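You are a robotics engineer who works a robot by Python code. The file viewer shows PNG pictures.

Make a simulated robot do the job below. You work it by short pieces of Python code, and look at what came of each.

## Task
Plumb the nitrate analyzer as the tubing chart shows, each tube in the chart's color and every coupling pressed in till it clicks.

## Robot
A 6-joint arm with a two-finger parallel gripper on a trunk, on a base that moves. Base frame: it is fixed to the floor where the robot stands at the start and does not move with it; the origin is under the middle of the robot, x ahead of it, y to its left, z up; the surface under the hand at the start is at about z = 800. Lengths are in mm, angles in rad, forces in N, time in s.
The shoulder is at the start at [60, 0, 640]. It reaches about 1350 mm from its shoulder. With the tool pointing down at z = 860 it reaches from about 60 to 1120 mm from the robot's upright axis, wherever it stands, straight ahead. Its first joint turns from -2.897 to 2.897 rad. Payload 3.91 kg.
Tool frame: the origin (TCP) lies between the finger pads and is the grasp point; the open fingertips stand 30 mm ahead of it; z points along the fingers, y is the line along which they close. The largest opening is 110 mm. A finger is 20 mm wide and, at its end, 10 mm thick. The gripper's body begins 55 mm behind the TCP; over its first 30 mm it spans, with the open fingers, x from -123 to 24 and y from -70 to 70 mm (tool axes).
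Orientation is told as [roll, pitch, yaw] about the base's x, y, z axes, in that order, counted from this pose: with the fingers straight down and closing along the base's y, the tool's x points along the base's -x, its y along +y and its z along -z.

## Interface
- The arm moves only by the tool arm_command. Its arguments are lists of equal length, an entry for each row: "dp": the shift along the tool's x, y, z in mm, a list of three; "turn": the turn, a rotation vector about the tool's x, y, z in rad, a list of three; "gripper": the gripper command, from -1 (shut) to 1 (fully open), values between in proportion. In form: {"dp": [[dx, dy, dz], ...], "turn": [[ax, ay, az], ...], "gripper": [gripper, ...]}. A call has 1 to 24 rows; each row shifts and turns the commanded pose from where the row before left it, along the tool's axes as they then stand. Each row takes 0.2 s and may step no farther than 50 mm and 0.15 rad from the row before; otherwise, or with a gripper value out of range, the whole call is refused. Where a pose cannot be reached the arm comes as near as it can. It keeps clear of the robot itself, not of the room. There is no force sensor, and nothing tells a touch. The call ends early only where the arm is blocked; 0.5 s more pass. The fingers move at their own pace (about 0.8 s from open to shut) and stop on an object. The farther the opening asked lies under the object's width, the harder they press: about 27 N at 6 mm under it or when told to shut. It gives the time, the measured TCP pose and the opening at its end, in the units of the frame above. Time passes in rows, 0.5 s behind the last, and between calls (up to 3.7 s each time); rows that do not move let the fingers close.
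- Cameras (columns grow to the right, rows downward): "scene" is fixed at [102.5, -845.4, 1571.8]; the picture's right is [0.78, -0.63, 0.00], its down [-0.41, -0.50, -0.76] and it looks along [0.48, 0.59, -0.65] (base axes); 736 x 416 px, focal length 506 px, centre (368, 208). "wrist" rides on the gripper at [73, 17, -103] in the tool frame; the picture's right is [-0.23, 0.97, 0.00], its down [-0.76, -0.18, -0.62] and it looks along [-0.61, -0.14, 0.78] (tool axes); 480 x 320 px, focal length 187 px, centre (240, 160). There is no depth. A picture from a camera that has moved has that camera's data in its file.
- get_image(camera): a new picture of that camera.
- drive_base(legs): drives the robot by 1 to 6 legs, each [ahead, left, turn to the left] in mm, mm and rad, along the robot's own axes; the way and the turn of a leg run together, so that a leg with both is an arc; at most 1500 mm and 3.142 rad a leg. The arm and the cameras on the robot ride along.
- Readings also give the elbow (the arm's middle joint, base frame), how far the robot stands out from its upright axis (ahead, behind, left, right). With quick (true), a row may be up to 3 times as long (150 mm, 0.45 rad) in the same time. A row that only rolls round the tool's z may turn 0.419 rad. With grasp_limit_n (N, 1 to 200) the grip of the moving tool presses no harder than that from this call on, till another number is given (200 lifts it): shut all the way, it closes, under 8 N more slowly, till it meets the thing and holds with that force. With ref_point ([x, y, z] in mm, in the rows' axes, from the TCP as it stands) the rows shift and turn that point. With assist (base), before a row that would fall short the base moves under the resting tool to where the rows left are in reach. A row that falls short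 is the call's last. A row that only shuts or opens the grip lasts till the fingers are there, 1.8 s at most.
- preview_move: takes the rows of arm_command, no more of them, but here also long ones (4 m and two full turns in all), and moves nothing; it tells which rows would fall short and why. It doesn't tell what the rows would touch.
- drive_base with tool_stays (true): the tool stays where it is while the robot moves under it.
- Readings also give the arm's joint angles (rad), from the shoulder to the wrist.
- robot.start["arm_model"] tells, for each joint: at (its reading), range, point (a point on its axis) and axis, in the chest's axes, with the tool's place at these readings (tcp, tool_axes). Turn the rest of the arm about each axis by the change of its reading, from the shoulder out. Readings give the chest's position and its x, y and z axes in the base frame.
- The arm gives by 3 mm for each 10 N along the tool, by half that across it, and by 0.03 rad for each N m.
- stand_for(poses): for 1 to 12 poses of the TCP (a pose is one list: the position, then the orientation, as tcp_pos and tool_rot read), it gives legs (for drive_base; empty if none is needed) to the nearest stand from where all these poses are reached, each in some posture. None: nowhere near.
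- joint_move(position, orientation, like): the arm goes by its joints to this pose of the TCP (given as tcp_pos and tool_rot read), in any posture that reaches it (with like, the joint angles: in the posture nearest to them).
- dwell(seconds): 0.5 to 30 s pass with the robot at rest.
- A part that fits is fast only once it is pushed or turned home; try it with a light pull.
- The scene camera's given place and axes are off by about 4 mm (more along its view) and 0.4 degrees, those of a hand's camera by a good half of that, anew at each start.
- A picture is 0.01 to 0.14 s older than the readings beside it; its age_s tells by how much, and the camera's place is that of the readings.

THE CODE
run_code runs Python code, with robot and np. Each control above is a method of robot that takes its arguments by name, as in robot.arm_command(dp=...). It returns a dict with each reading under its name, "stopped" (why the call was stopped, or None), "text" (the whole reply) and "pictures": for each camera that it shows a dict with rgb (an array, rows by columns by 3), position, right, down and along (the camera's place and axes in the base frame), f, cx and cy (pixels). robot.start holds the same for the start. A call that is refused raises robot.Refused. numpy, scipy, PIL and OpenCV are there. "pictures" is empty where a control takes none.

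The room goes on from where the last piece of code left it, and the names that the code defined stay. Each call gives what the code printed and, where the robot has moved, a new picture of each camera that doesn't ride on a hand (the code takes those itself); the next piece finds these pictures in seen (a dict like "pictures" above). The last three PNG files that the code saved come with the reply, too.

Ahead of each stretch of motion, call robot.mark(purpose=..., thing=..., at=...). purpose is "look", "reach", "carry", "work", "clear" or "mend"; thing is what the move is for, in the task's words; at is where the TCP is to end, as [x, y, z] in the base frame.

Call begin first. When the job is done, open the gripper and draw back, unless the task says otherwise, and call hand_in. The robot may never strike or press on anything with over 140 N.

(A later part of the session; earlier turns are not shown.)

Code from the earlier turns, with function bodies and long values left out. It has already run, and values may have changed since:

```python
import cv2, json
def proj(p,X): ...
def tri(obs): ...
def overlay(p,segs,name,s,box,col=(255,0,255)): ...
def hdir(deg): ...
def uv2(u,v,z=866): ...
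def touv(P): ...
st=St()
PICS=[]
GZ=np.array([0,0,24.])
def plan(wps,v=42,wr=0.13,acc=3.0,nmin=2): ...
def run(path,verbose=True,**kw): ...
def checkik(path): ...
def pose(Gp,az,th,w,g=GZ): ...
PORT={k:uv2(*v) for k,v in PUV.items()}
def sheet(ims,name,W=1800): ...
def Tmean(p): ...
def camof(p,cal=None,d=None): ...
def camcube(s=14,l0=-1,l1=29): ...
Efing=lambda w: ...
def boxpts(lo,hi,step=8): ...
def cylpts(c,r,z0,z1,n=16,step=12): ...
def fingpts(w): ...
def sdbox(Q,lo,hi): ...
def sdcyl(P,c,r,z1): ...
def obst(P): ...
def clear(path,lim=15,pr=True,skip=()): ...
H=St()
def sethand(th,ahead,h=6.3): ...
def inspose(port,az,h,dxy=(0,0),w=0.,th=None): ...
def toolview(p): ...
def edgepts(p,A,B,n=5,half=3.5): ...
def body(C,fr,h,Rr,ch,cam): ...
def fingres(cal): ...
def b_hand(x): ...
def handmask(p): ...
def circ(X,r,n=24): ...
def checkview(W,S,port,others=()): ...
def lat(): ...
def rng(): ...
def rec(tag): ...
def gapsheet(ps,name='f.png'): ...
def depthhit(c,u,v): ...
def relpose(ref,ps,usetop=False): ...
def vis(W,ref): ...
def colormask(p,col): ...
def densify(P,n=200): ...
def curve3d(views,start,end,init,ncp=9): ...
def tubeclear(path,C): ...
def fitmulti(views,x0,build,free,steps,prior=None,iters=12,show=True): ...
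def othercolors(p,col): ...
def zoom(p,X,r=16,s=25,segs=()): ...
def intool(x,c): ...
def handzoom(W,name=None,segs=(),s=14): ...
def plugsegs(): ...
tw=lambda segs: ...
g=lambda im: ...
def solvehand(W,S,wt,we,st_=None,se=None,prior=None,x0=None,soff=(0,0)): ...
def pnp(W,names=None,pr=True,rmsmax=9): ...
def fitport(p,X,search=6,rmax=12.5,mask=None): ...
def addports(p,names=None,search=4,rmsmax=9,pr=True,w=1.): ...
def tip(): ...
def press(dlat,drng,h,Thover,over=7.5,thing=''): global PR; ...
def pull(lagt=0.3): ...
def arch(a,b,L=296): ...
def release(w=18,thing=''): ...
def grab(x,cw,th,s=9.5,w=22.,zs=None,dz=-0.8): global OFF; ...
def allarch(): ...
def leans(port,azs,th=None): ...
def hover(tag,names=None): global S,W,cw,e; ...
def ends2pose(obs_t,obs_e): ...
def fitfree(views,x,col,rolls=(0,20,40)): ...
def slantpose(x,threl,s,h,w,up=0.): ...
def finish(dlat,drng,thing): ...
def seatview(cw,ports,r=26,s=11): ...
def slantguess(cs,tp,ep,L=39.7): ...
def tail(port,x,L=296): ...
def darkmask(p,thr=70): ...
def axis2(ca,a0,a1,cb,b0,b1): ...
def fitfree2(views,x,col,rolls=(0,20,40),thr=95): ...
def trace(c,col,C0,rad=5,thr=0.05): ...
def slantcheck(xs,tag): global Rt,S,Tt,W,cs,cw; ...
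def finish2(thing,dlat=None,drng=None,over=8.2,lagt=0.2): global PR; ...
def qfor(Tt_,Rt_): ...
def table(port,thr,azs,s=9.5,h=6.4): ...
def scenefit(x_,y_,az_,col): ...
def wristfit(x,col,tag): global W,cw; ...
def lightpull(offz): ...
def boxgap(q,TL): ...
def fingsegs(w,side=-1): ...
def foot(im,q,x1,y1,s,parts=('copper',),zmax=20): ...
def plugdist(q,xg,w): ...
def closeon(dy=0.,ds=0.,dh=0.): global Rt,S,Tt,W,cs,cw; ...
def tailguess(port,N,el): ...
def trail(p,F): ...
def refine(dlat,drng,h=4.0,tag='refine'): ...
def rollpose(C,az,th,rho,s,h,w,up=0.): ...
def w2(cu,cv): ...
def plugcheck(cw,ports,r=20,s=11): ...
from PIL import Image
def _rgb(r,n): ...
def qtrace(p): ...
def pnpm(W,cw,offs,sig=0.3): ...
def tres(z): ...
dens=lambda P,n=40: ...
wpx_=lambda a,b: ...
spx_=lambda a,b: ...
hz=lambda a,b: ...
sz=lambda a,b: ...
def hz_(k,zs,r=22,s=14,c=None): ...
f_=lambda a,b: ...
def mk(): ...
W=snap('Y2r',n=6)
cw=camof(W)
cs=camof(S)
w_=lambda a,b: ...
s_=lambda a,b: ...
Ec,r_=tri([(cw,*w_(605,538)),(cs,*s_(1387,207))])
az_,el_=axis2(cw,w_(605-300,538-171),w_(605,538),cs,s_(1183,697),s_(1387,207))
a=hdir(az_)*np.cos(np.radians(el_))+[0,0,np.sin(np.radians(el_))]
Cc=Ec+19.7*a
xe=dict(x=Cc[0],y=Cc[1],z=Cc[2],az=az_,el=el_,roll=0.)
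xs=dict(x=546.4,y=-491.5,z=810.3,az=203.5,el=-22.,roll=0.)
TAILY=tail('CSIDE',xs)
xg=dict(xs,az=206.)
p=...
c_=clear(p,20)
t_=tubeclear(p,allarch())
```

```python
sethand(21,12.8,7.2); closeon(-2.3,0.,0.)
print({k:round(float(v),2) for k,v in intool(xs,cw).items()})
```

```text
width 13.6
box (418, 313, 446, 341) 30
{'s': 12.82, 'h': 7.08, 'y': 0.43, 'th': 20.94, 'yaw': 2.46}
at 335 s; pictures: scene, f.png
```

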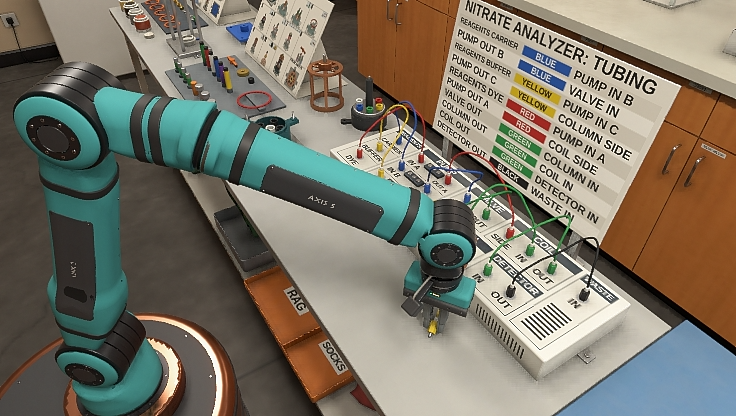

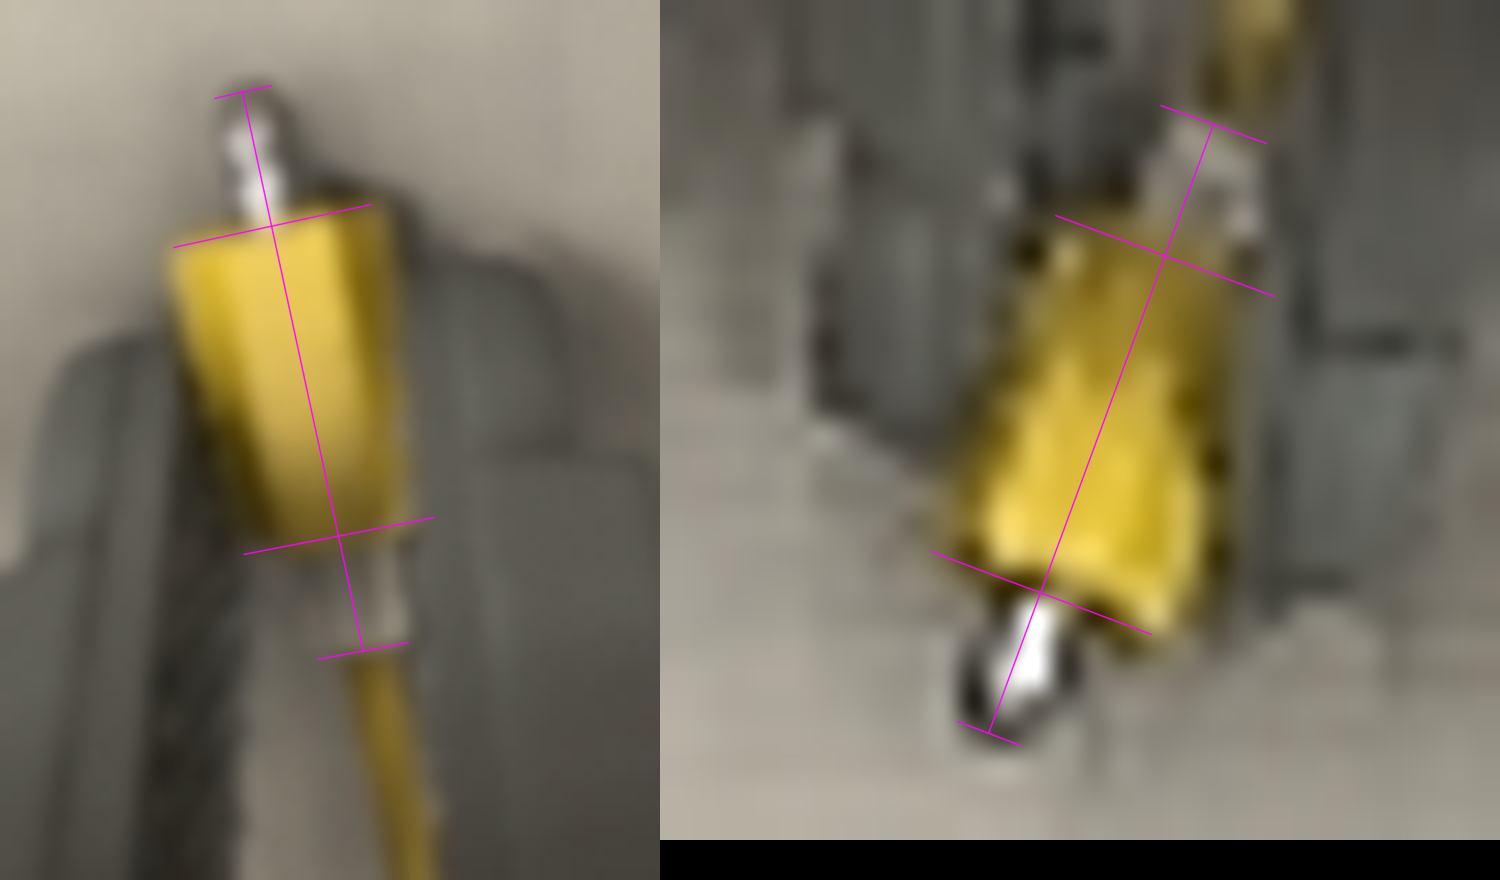

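```python
sethand(20.5,12.8,7.0); H.y=0.6; H.port='OUTC'; OFF=np.array([-1.2,1.8,0.3])
G0=st.T+st.R@GZ; print(touv(G0),G0[2])
wps=[pose(uv2(505,-88,855),206,-14,0.),pose(uv2(400,-95,915),204,-44,0.),pose(uv2(275,-45,925),201,-64,0.),inspose('OUTC',200,28),inspose('OUTC',200,12)]
p=plan(wps,v=38); checkik(p); clear(p,30); print(tubeclear(p,allarch())); clear([inspose('OUTC',200,-9)],40); clear([inspose('OUTC',200,-9,w=17.)],12)
for T,R,w in p:
    c=T+R@H.c; print(touv(c).round(), c[2].round(), round(np.linalg.norm(c-(R@H.a)*20-(PORT['CSIDE']+[0,0,31]))),end=' | ')
```

```text
[521.114 -76.278] 814.2567381001558
rows 15 max joint step 0.15 min j5 0.88 ok [ 0.62  0.02  2.12  1.56  0.88 -2.02]
clear [(14.7, ('fingers', 'table'), 0), (16.4, ('fingers', 'blocks'), 14), (23.9, ('copper', 'plugs'), 0), (26.1, ('fingers', 'analyzer'), 14)]
(28.6, 'copper', 0)
clear [(5.1, ('fingers', 'analyzer'), 0), (5.6, ('fingers', 'blocks'), 0), (21.8, ('body', 'analyzer'), 0), (31.7, ('cam', 'table'), 0), (36.9, ('fingers', 'plugs'), 0)]
clear [(3.8, ('fingers', 'blocks'), 0), (5.1, ('fingers', 'analyzer'), 0)]
[522. -82.] 817.0 232 | [517. -87.] 831.0 227 | [507. -91.] 850.0 218 | [489. -92.] 868.0 204 | [465. -93.] 885.0 189 | [436. -95.] 899.0 175 | [404. -95.] 908.0 162 | [367. -91.] 913.0 148 | [330. -81.] 916.0 136 | [295. -64.] 918.0 127 | [271. -36.] 919.0 112 | [262.   1.] 917.0 93 | [255.  35.] 914.0 84 | [252.  49.] 902.0 79 | [252.  49.] 892.0 76 |
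at 335 s; pictures: none, as the robot has not moved
```

```python
robot.mark(purpose='carry',thing='second yellow tube coupling to PUMP OUT C',at=p[-1][0].round().tolist())
run(p); hover('OUTC hover')
Image.fromarray(W['rgb']).resize((1440,960),Image.LANCZOS).rotate(180).save('w_now.png')
__import__('shutil').copy('f.png','f2.png'); plugcheck(cw,['INC','INB','OUTB','OUTA','CSIDE','VIN'],r=16,s=16)
```

```text
t 338.5 rows 15 tcp [ 682.  -246.   907.7] err [-3.3  3.3  2.1] rot err [ 0.003 -0.001  0.003] w 13.6 
no ports
lat 2.92 rng -0.89 z 14.06 off [-3.   4.1  2.3]
tip-port [-1.83  2.44 14.06] axis [ 0.001  0.003 -1.   ]
INC 1.09 mm/px; INB 1.32 mm/px; OUTB 1.09 mm/px; OUTA 1.39 mm/px; CSIDE 0.78 mm/px; VIN 1.33 mm/px;
at 339 s; pictures: scene, w_now.png, f2.png, f.png
```

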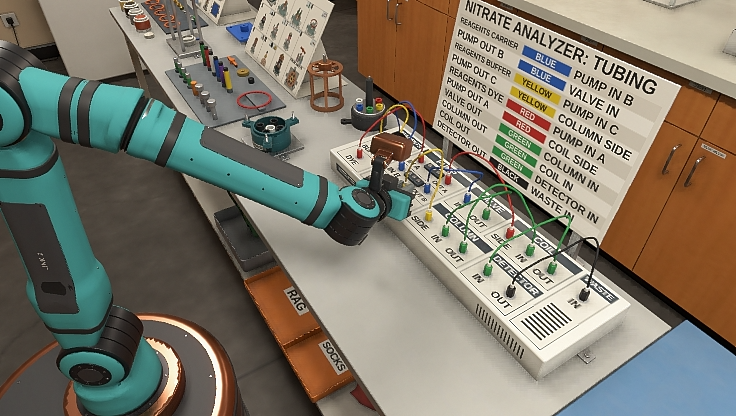

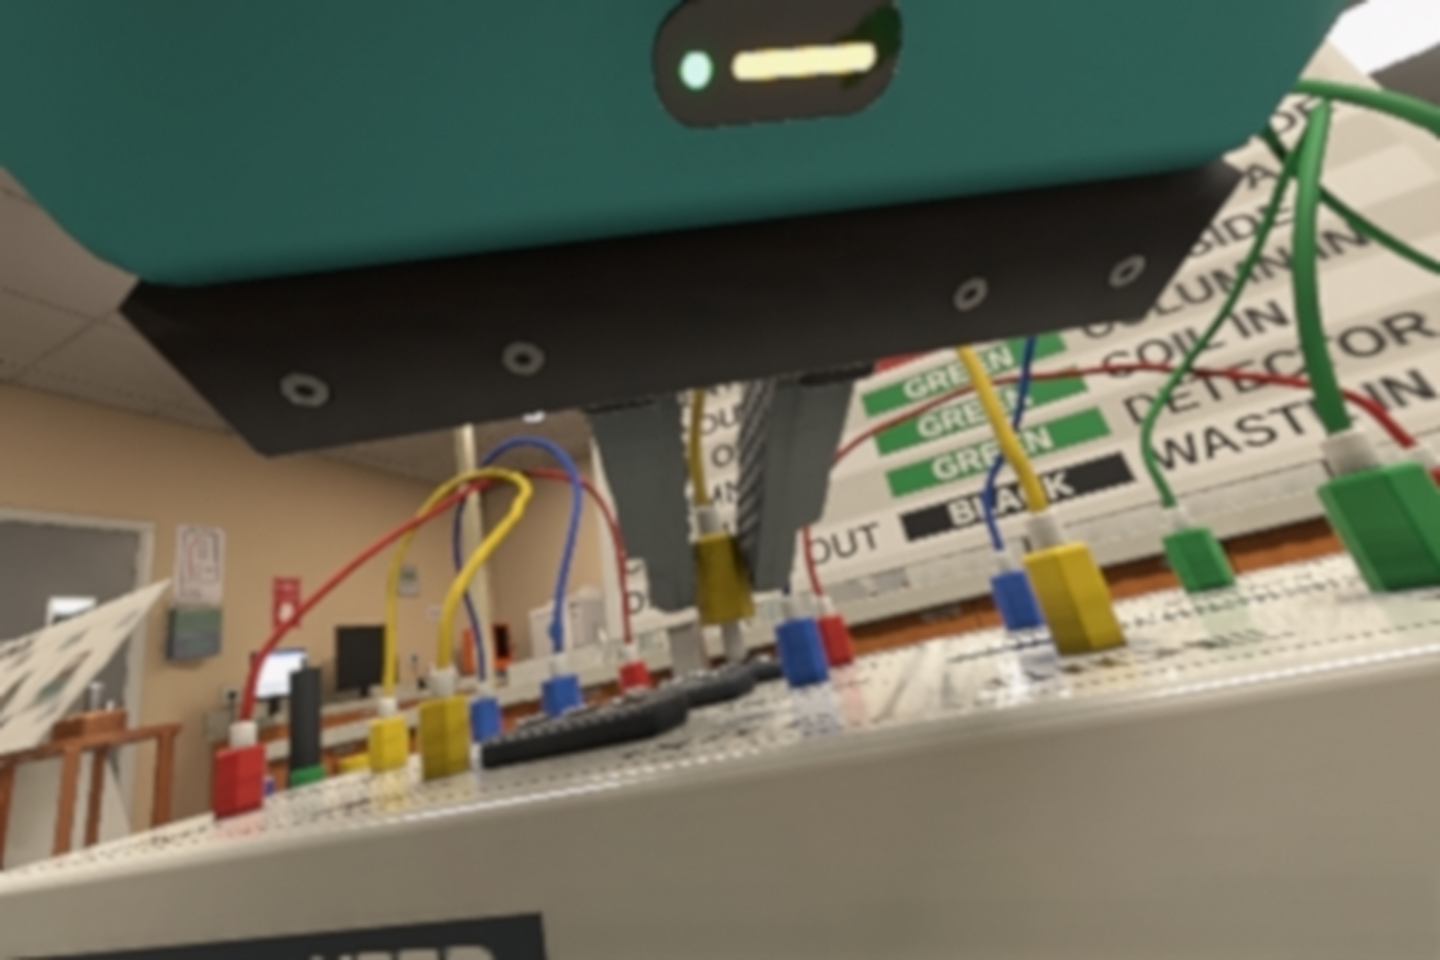

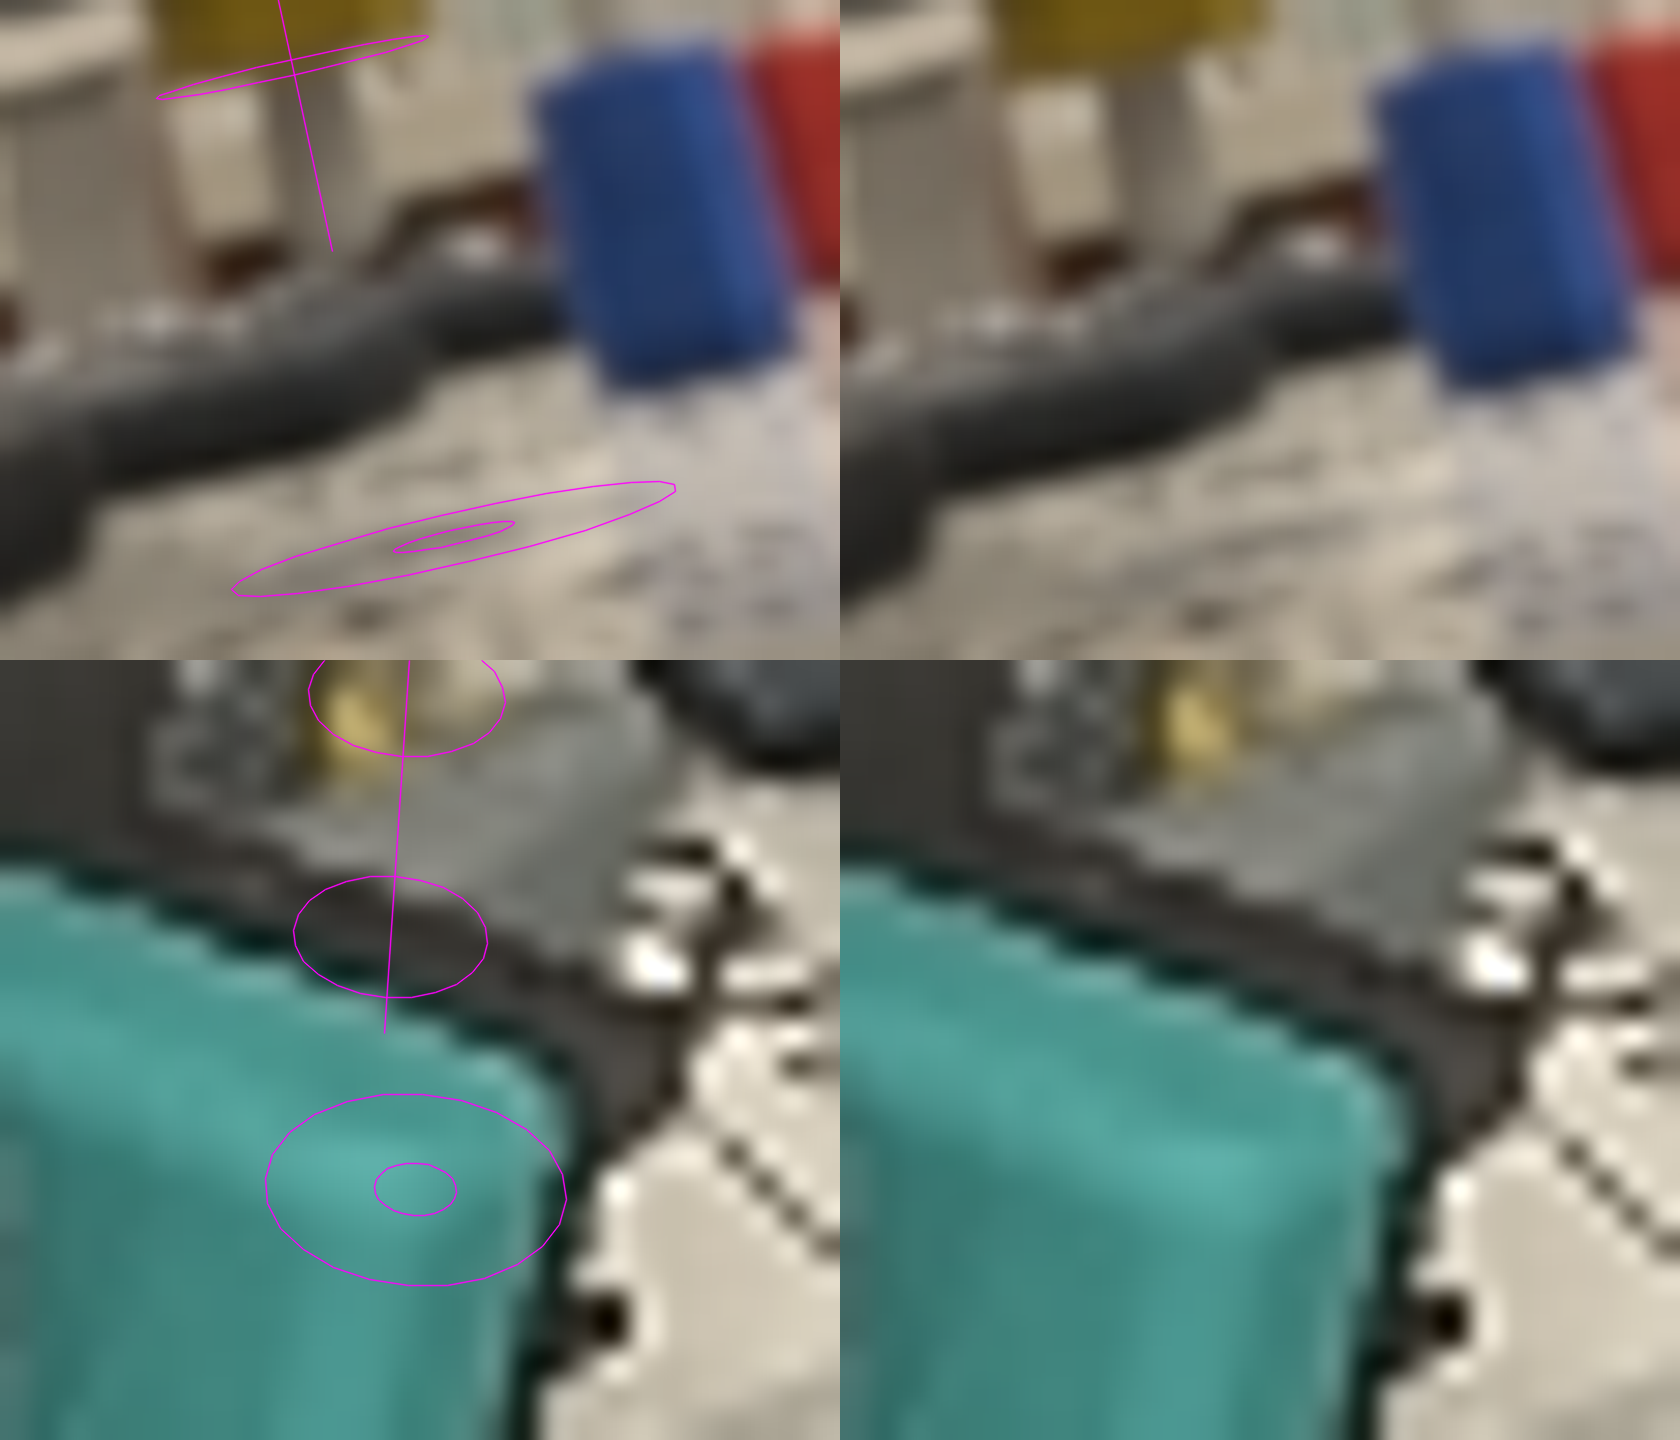

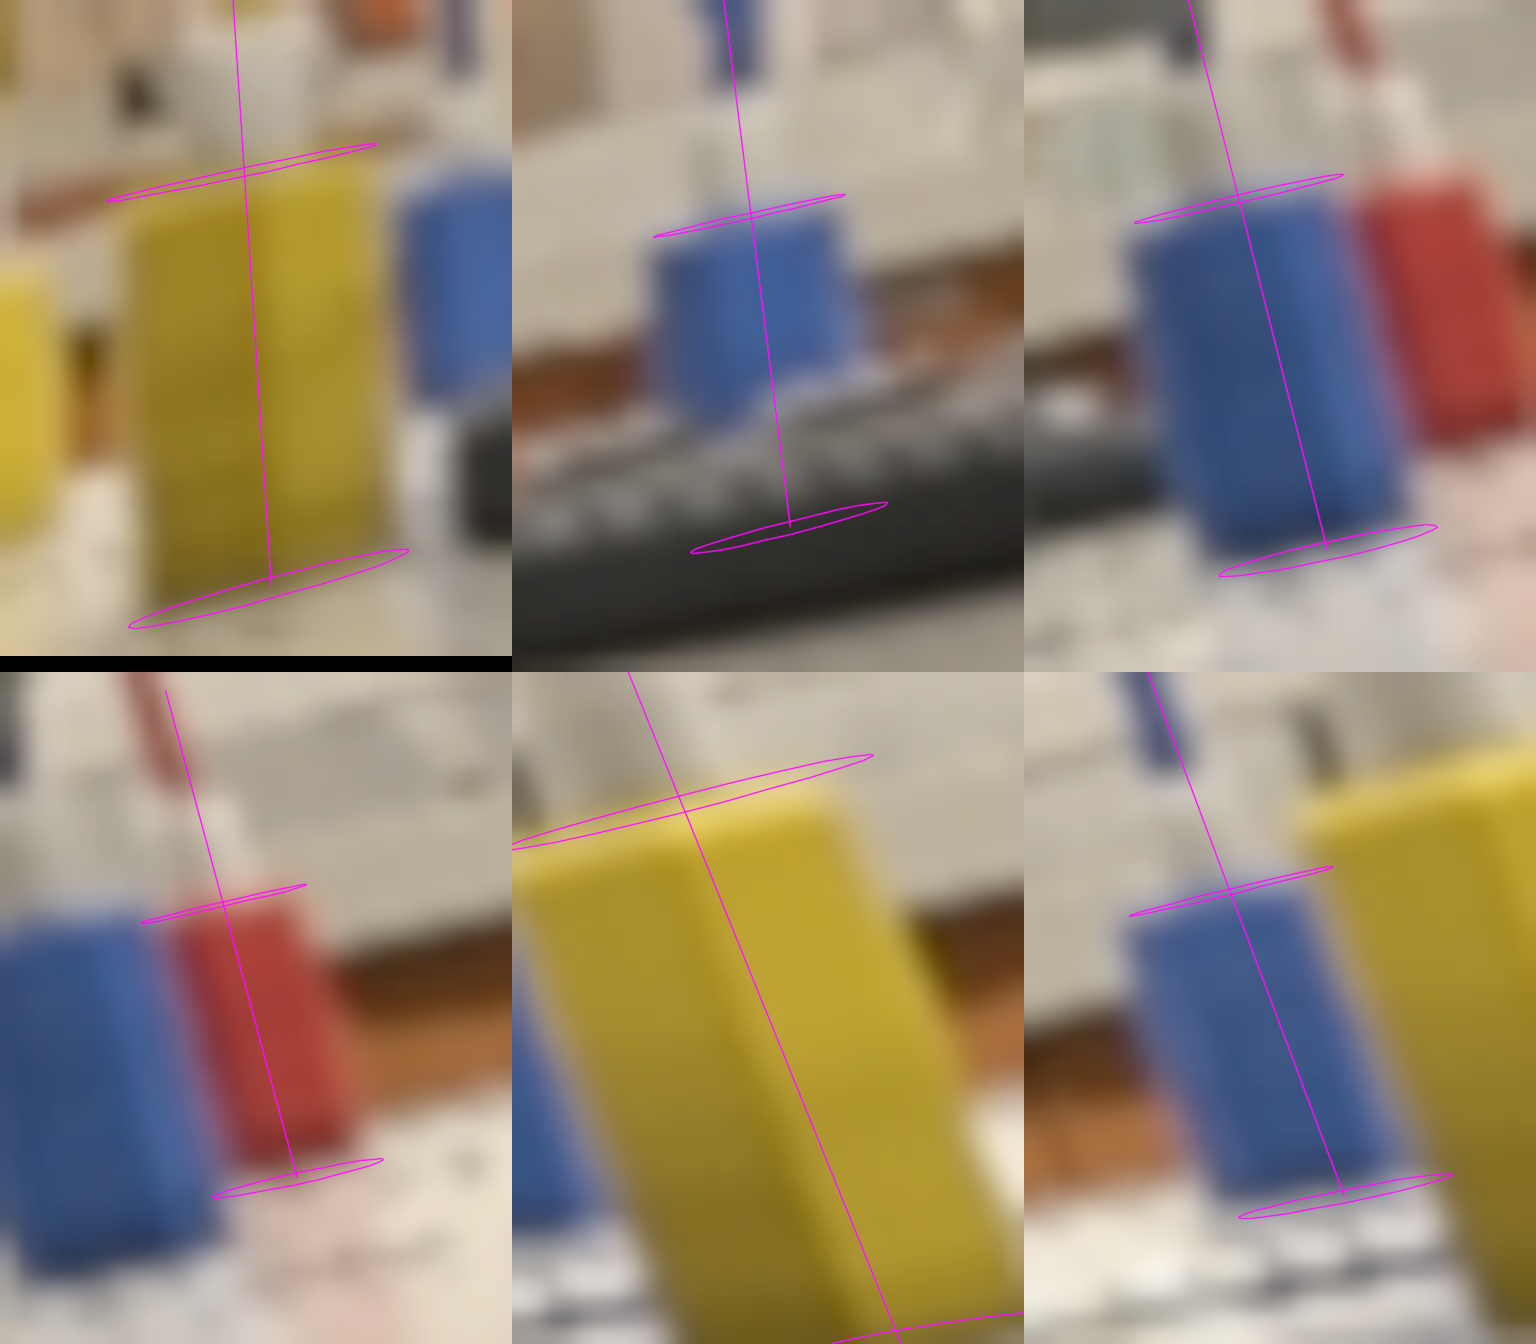

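```python
cw=pnpm(W,cw,dict(INC=(0.,0.),INB=(-0.3,0.1),OUTB=(-0.7,0.),OUTA=(-0.3,-0.3),CSIDE=(-1.3,0.3),VIN=(-1.1,-0.2)))
e=cw['T']+cw['R']@tip()-PORT[H.port]; print('lat %.2f rng %.2f z %.2f'%(e@lat(),e@rng(),e[2]))
refine(-(e@lat())*1.0,-(e@rng())*0.9,5.0,'OUTC refine')
__import__('shutil').copy('f.png','f2.png'); plugcheck(cw,['INC','INB','OUTB','DYE','CSIDE','VIN'],r=16,s=16)
```

```text
[-0.6 -0.6  0.   0.5  1.5 -0.6] [ 0.12 -0.   -0.06  0.14 -0.15  0.02  0.21 -0.23  0.07  0.14 -0.29 -0.16]
lat 2.57 rng -1.67 z 14.03
no ports
lat -1.48 rng 1.68 z 3.89 off [-1.4  2.7  1.2]
tip-port [ 2.08 -0.82  3.89] axis [-0.001  0.002 -1.   ]
INC 1.09 mm/px; INB 1.31 mm/px; OUTB 1.06 mm/px; DYE 1.50 mm/px; CSIDE 0.75 mm/px; VIN 1.31 mm/px;
at 340 s; pictures: scene, f2.png, f.png
```

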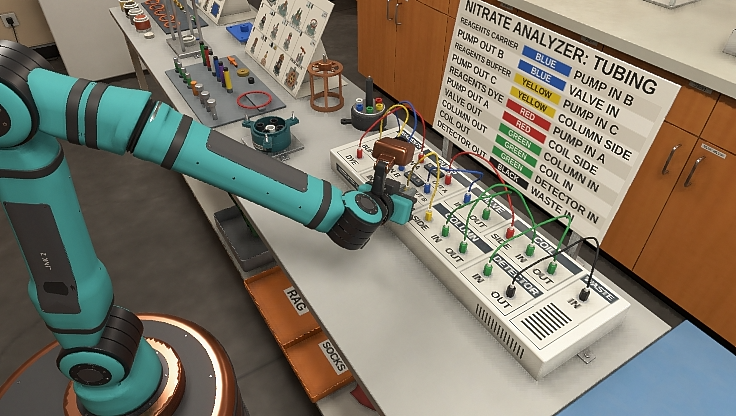

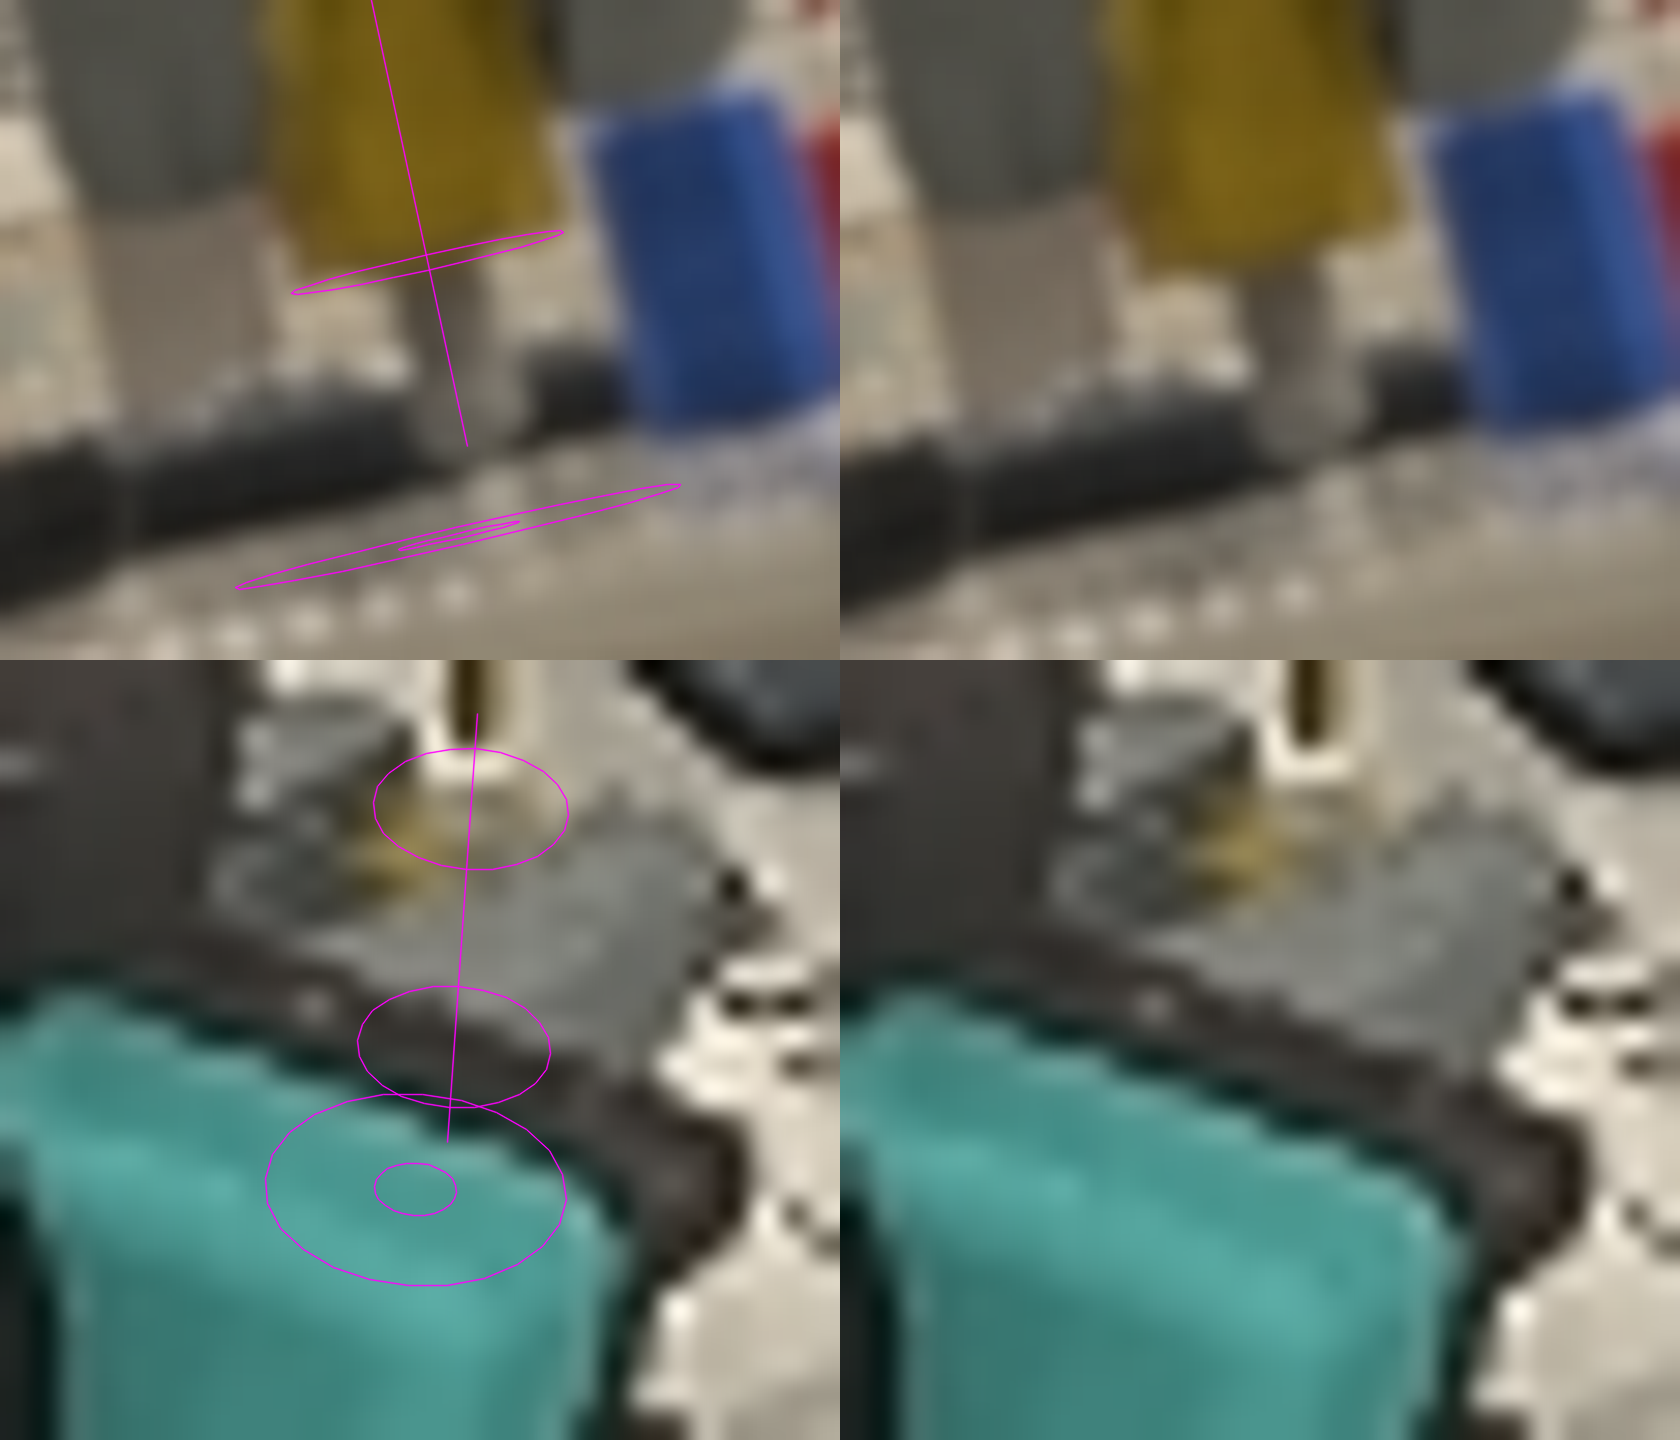

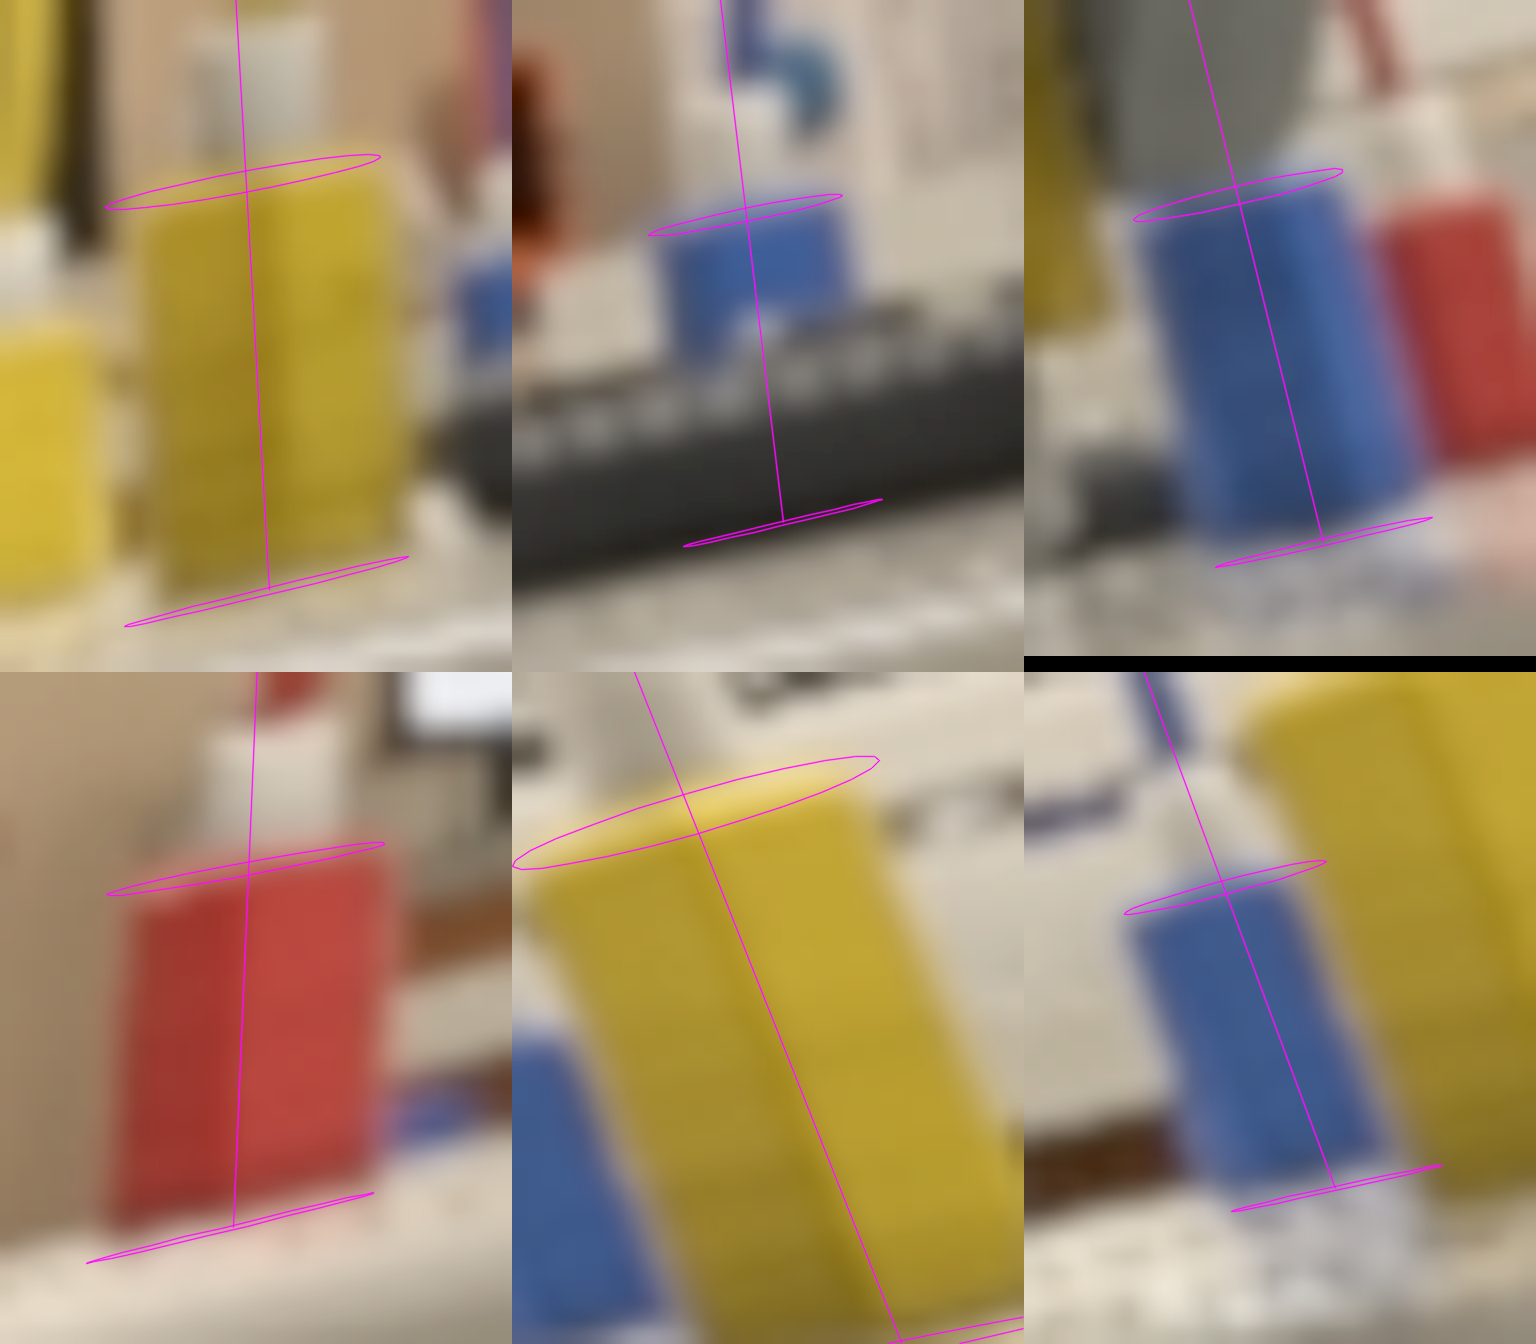

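```python
cw=pnpm(W,cw,dict(INC=(1.05,-0.2),INB=(0.3,-0.2),OUTB=(-0.2,-0.5),DYE=(0.8,-0.4),CSIDE=(-0.2,0.),VIN=(-0.9,-0.3)))
e=cw['T']+cw['R']@tip()-PORT[H.port]; print('lat %.2f rng %.2f z %.2f'%(e@lat(),e@rng(),e[2]))
Wp=[p_ for p_ in PICS if p_['cam']=='wrist' and p_['tag']=='closed'][-1]
sheet([g(handzoom(w_,None,plugsegs(),11)) for w_ in (Wp,W)],'f.png',1700)
```

```text
[-1.   0.1 -0.1  0.3  1.8 -1.4] [ 0.29  0.13 -0.05  0.1  -0.27 -0.24  0.   -0.08  0.3   0.1  -0.5  -0.08]
lat -1.07 rng 0.73 z 3.72
at 340 s; pictures: f.png
```

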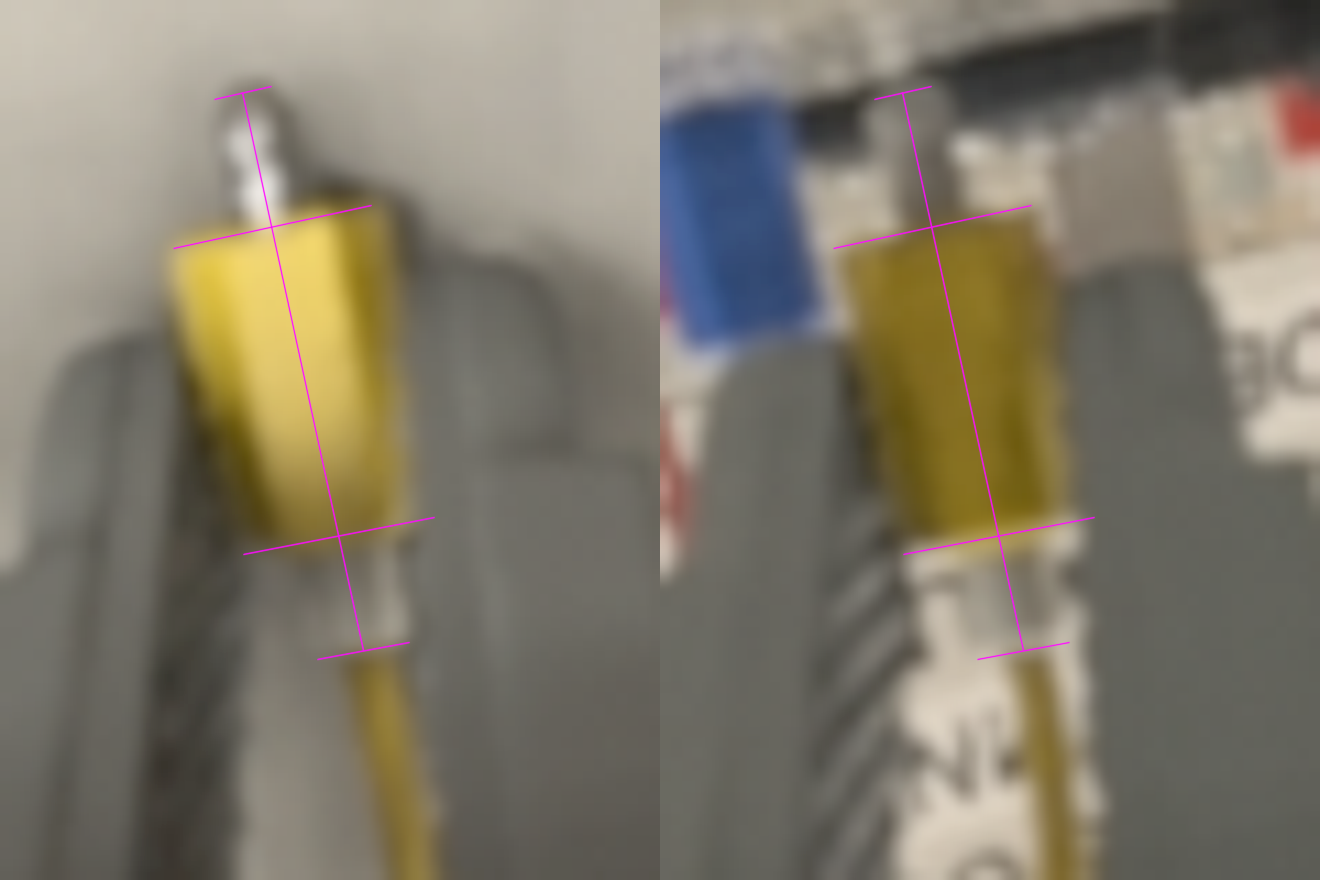

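```python
finish2('yellow coupling at PUMP OUT C',dlat=0.85,drng=-0.55,lagt=0.3)
ws=[p_ for p_ in PICS if p_['cam']=='wrist'][-3:]; sheet([g(handzoom(w_,None,plugsegs(),9)) for w_ in ws],'f.png',1700)
sheet([hz_('OUTC',[(22,7),(30.7,3.4)],s=18,c=camof(w_)) for w_ in ws[1:]],'f2.png',1700)
```

```text
e lat -1.07 rng 0.73 h 3.72 -> 0.85 -0.55 az -160.0
press cmd z 876.9 lag 8.02 lat 3.22 rng -0.11 pitch -0.0170 tip [ 2.01  0.11 -8.62] w 13.5
pull cmd z 884.9 lag -0.11 lat 3.33 rng -0.33 pitch -0.0000 tip [ 1.11  0.24 -9.13] w 13.5
at 342 s; pictures: scene, f.png, f2.png
```

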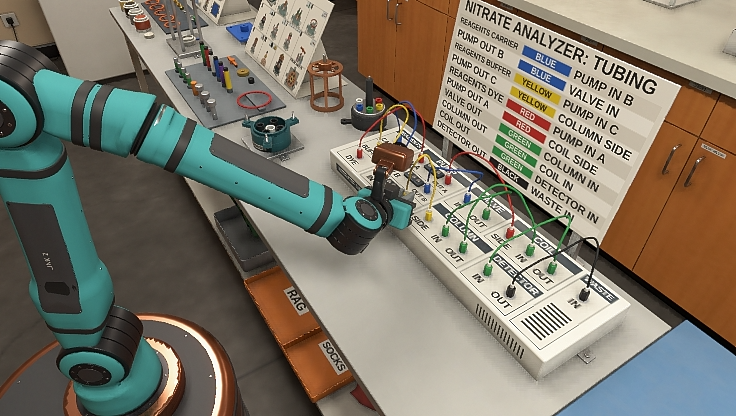

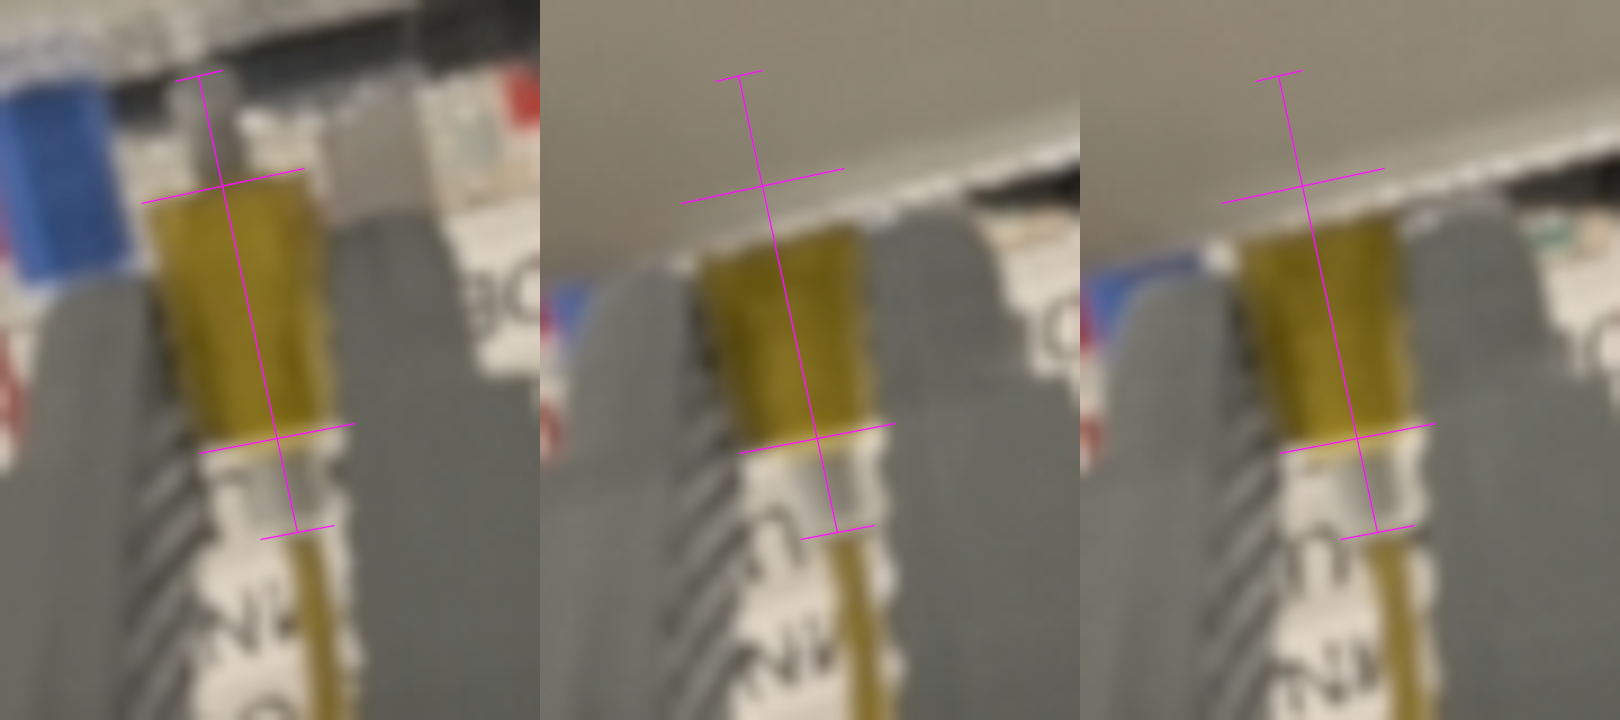

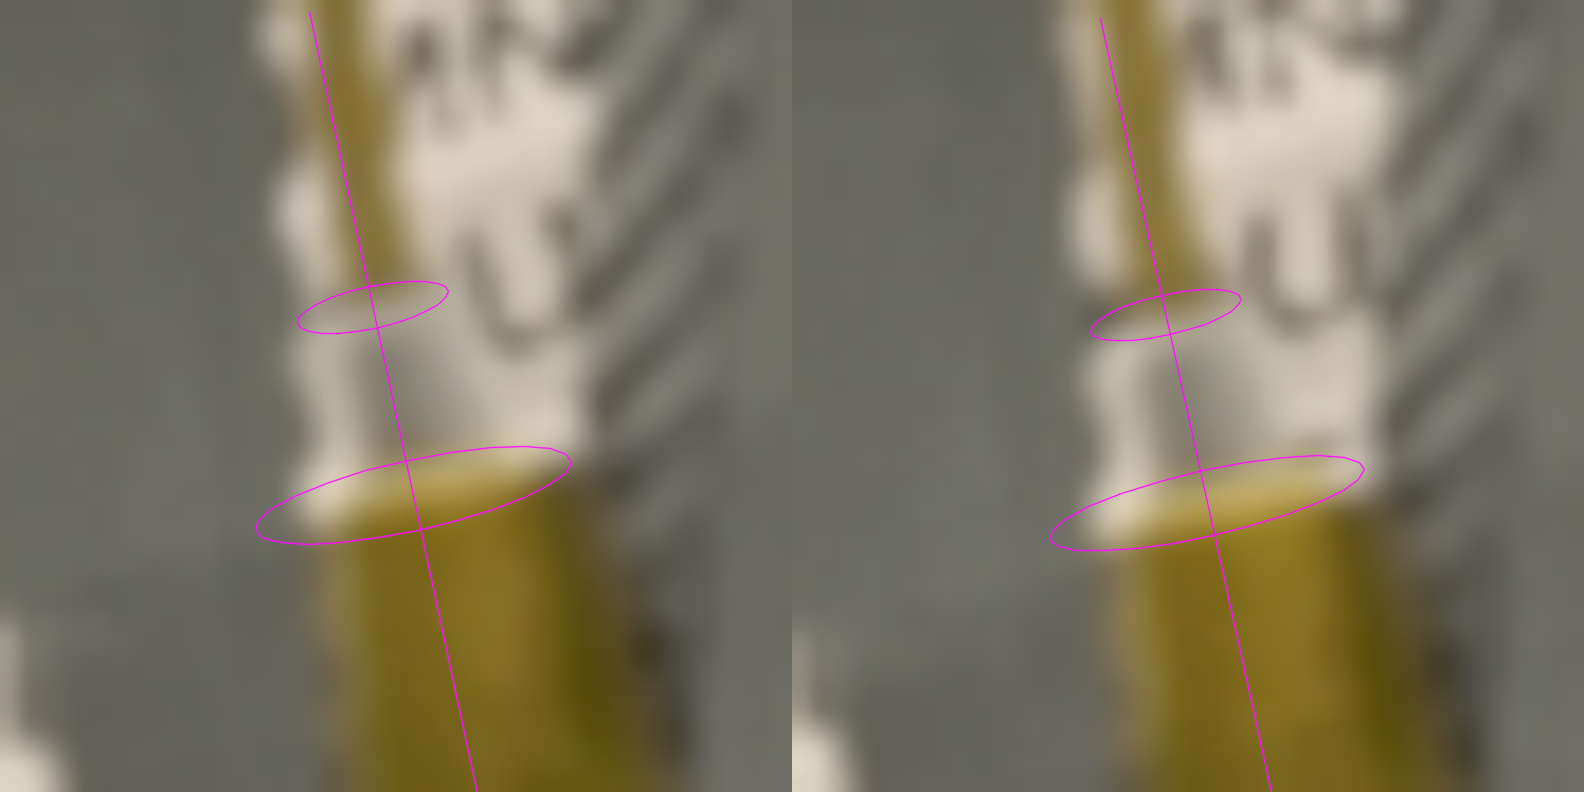

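```python
names=list(PORT); PX=np.array([PORT[k] for k in names]); last={}
for i,p_ in enumerate(PICS):
    if p_['cam']!='wrist' or p_['w']>15: continue
    c=camof(p_); f=c['T']+c['R']@np.array([5,0,28.]); d=np.linalg.norm(PX[:,:2]-f[:2],axis=1); k=d.argmin()
    if d[k]<12 and f[2]<880: last[names[k]]=i
print({k:(i,PICS[i]['tag']) for k,i in last.items()},len(last))
ims=[]
for k,i in last.items():
    c=camof(PICS[i]); X=PORT[k]; segs=circ(X,7)+circ(X+[0,0,22],7)+circ(X+[0,0,30.7],3.4); ctr=proj(c,X+[0,0,15]); box=(int(ctr[0]-17),int(ctr[1]-27),int(ctr[0]+17),int(ctr[1]+27))
    im=np.ascontiguousarray(g(overlay(c,segs,None,10,box))[::-1,::-1]); cv2.putText(im,k,(5,25),0,0.9,(0,255,255),2); ims.append(im)
sheet(ims[:10],'f.png',1750); sheet(ims[10:],'f2.png',1750)
```

```text
{'DYE': (45, 'u'), 'INA': (63, 'pull'), 'INB': (73, 'pull'), 'CARRIER': (83, 'pull'), 'INC': (93, 'Y1r'), 'BUFFER': (104, 'pull'), 'KSIDE': (115, 'R2l'), 'OUTA': (125, 'pull'), 'VIN': (133, 'pull'), 'OUTB': (145, 'pull'), 'VOUT': (151, 'pull'), 'CIN': (162, 'pull'), 'KIN': (172, 'KIN seated'), 'COUT': (182, 'pull'), 'DIN': (190, 'pull'), 'KOUT': (204, 'pull'), 'DOUT': (212, 'pull2'), 'WIN': (232, 'pull2'), 'CSIDE': (239, 'pull'), 'OUTC': (252, 'pull')} 20
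at 342 s; pictures: f.png, f2.png
```

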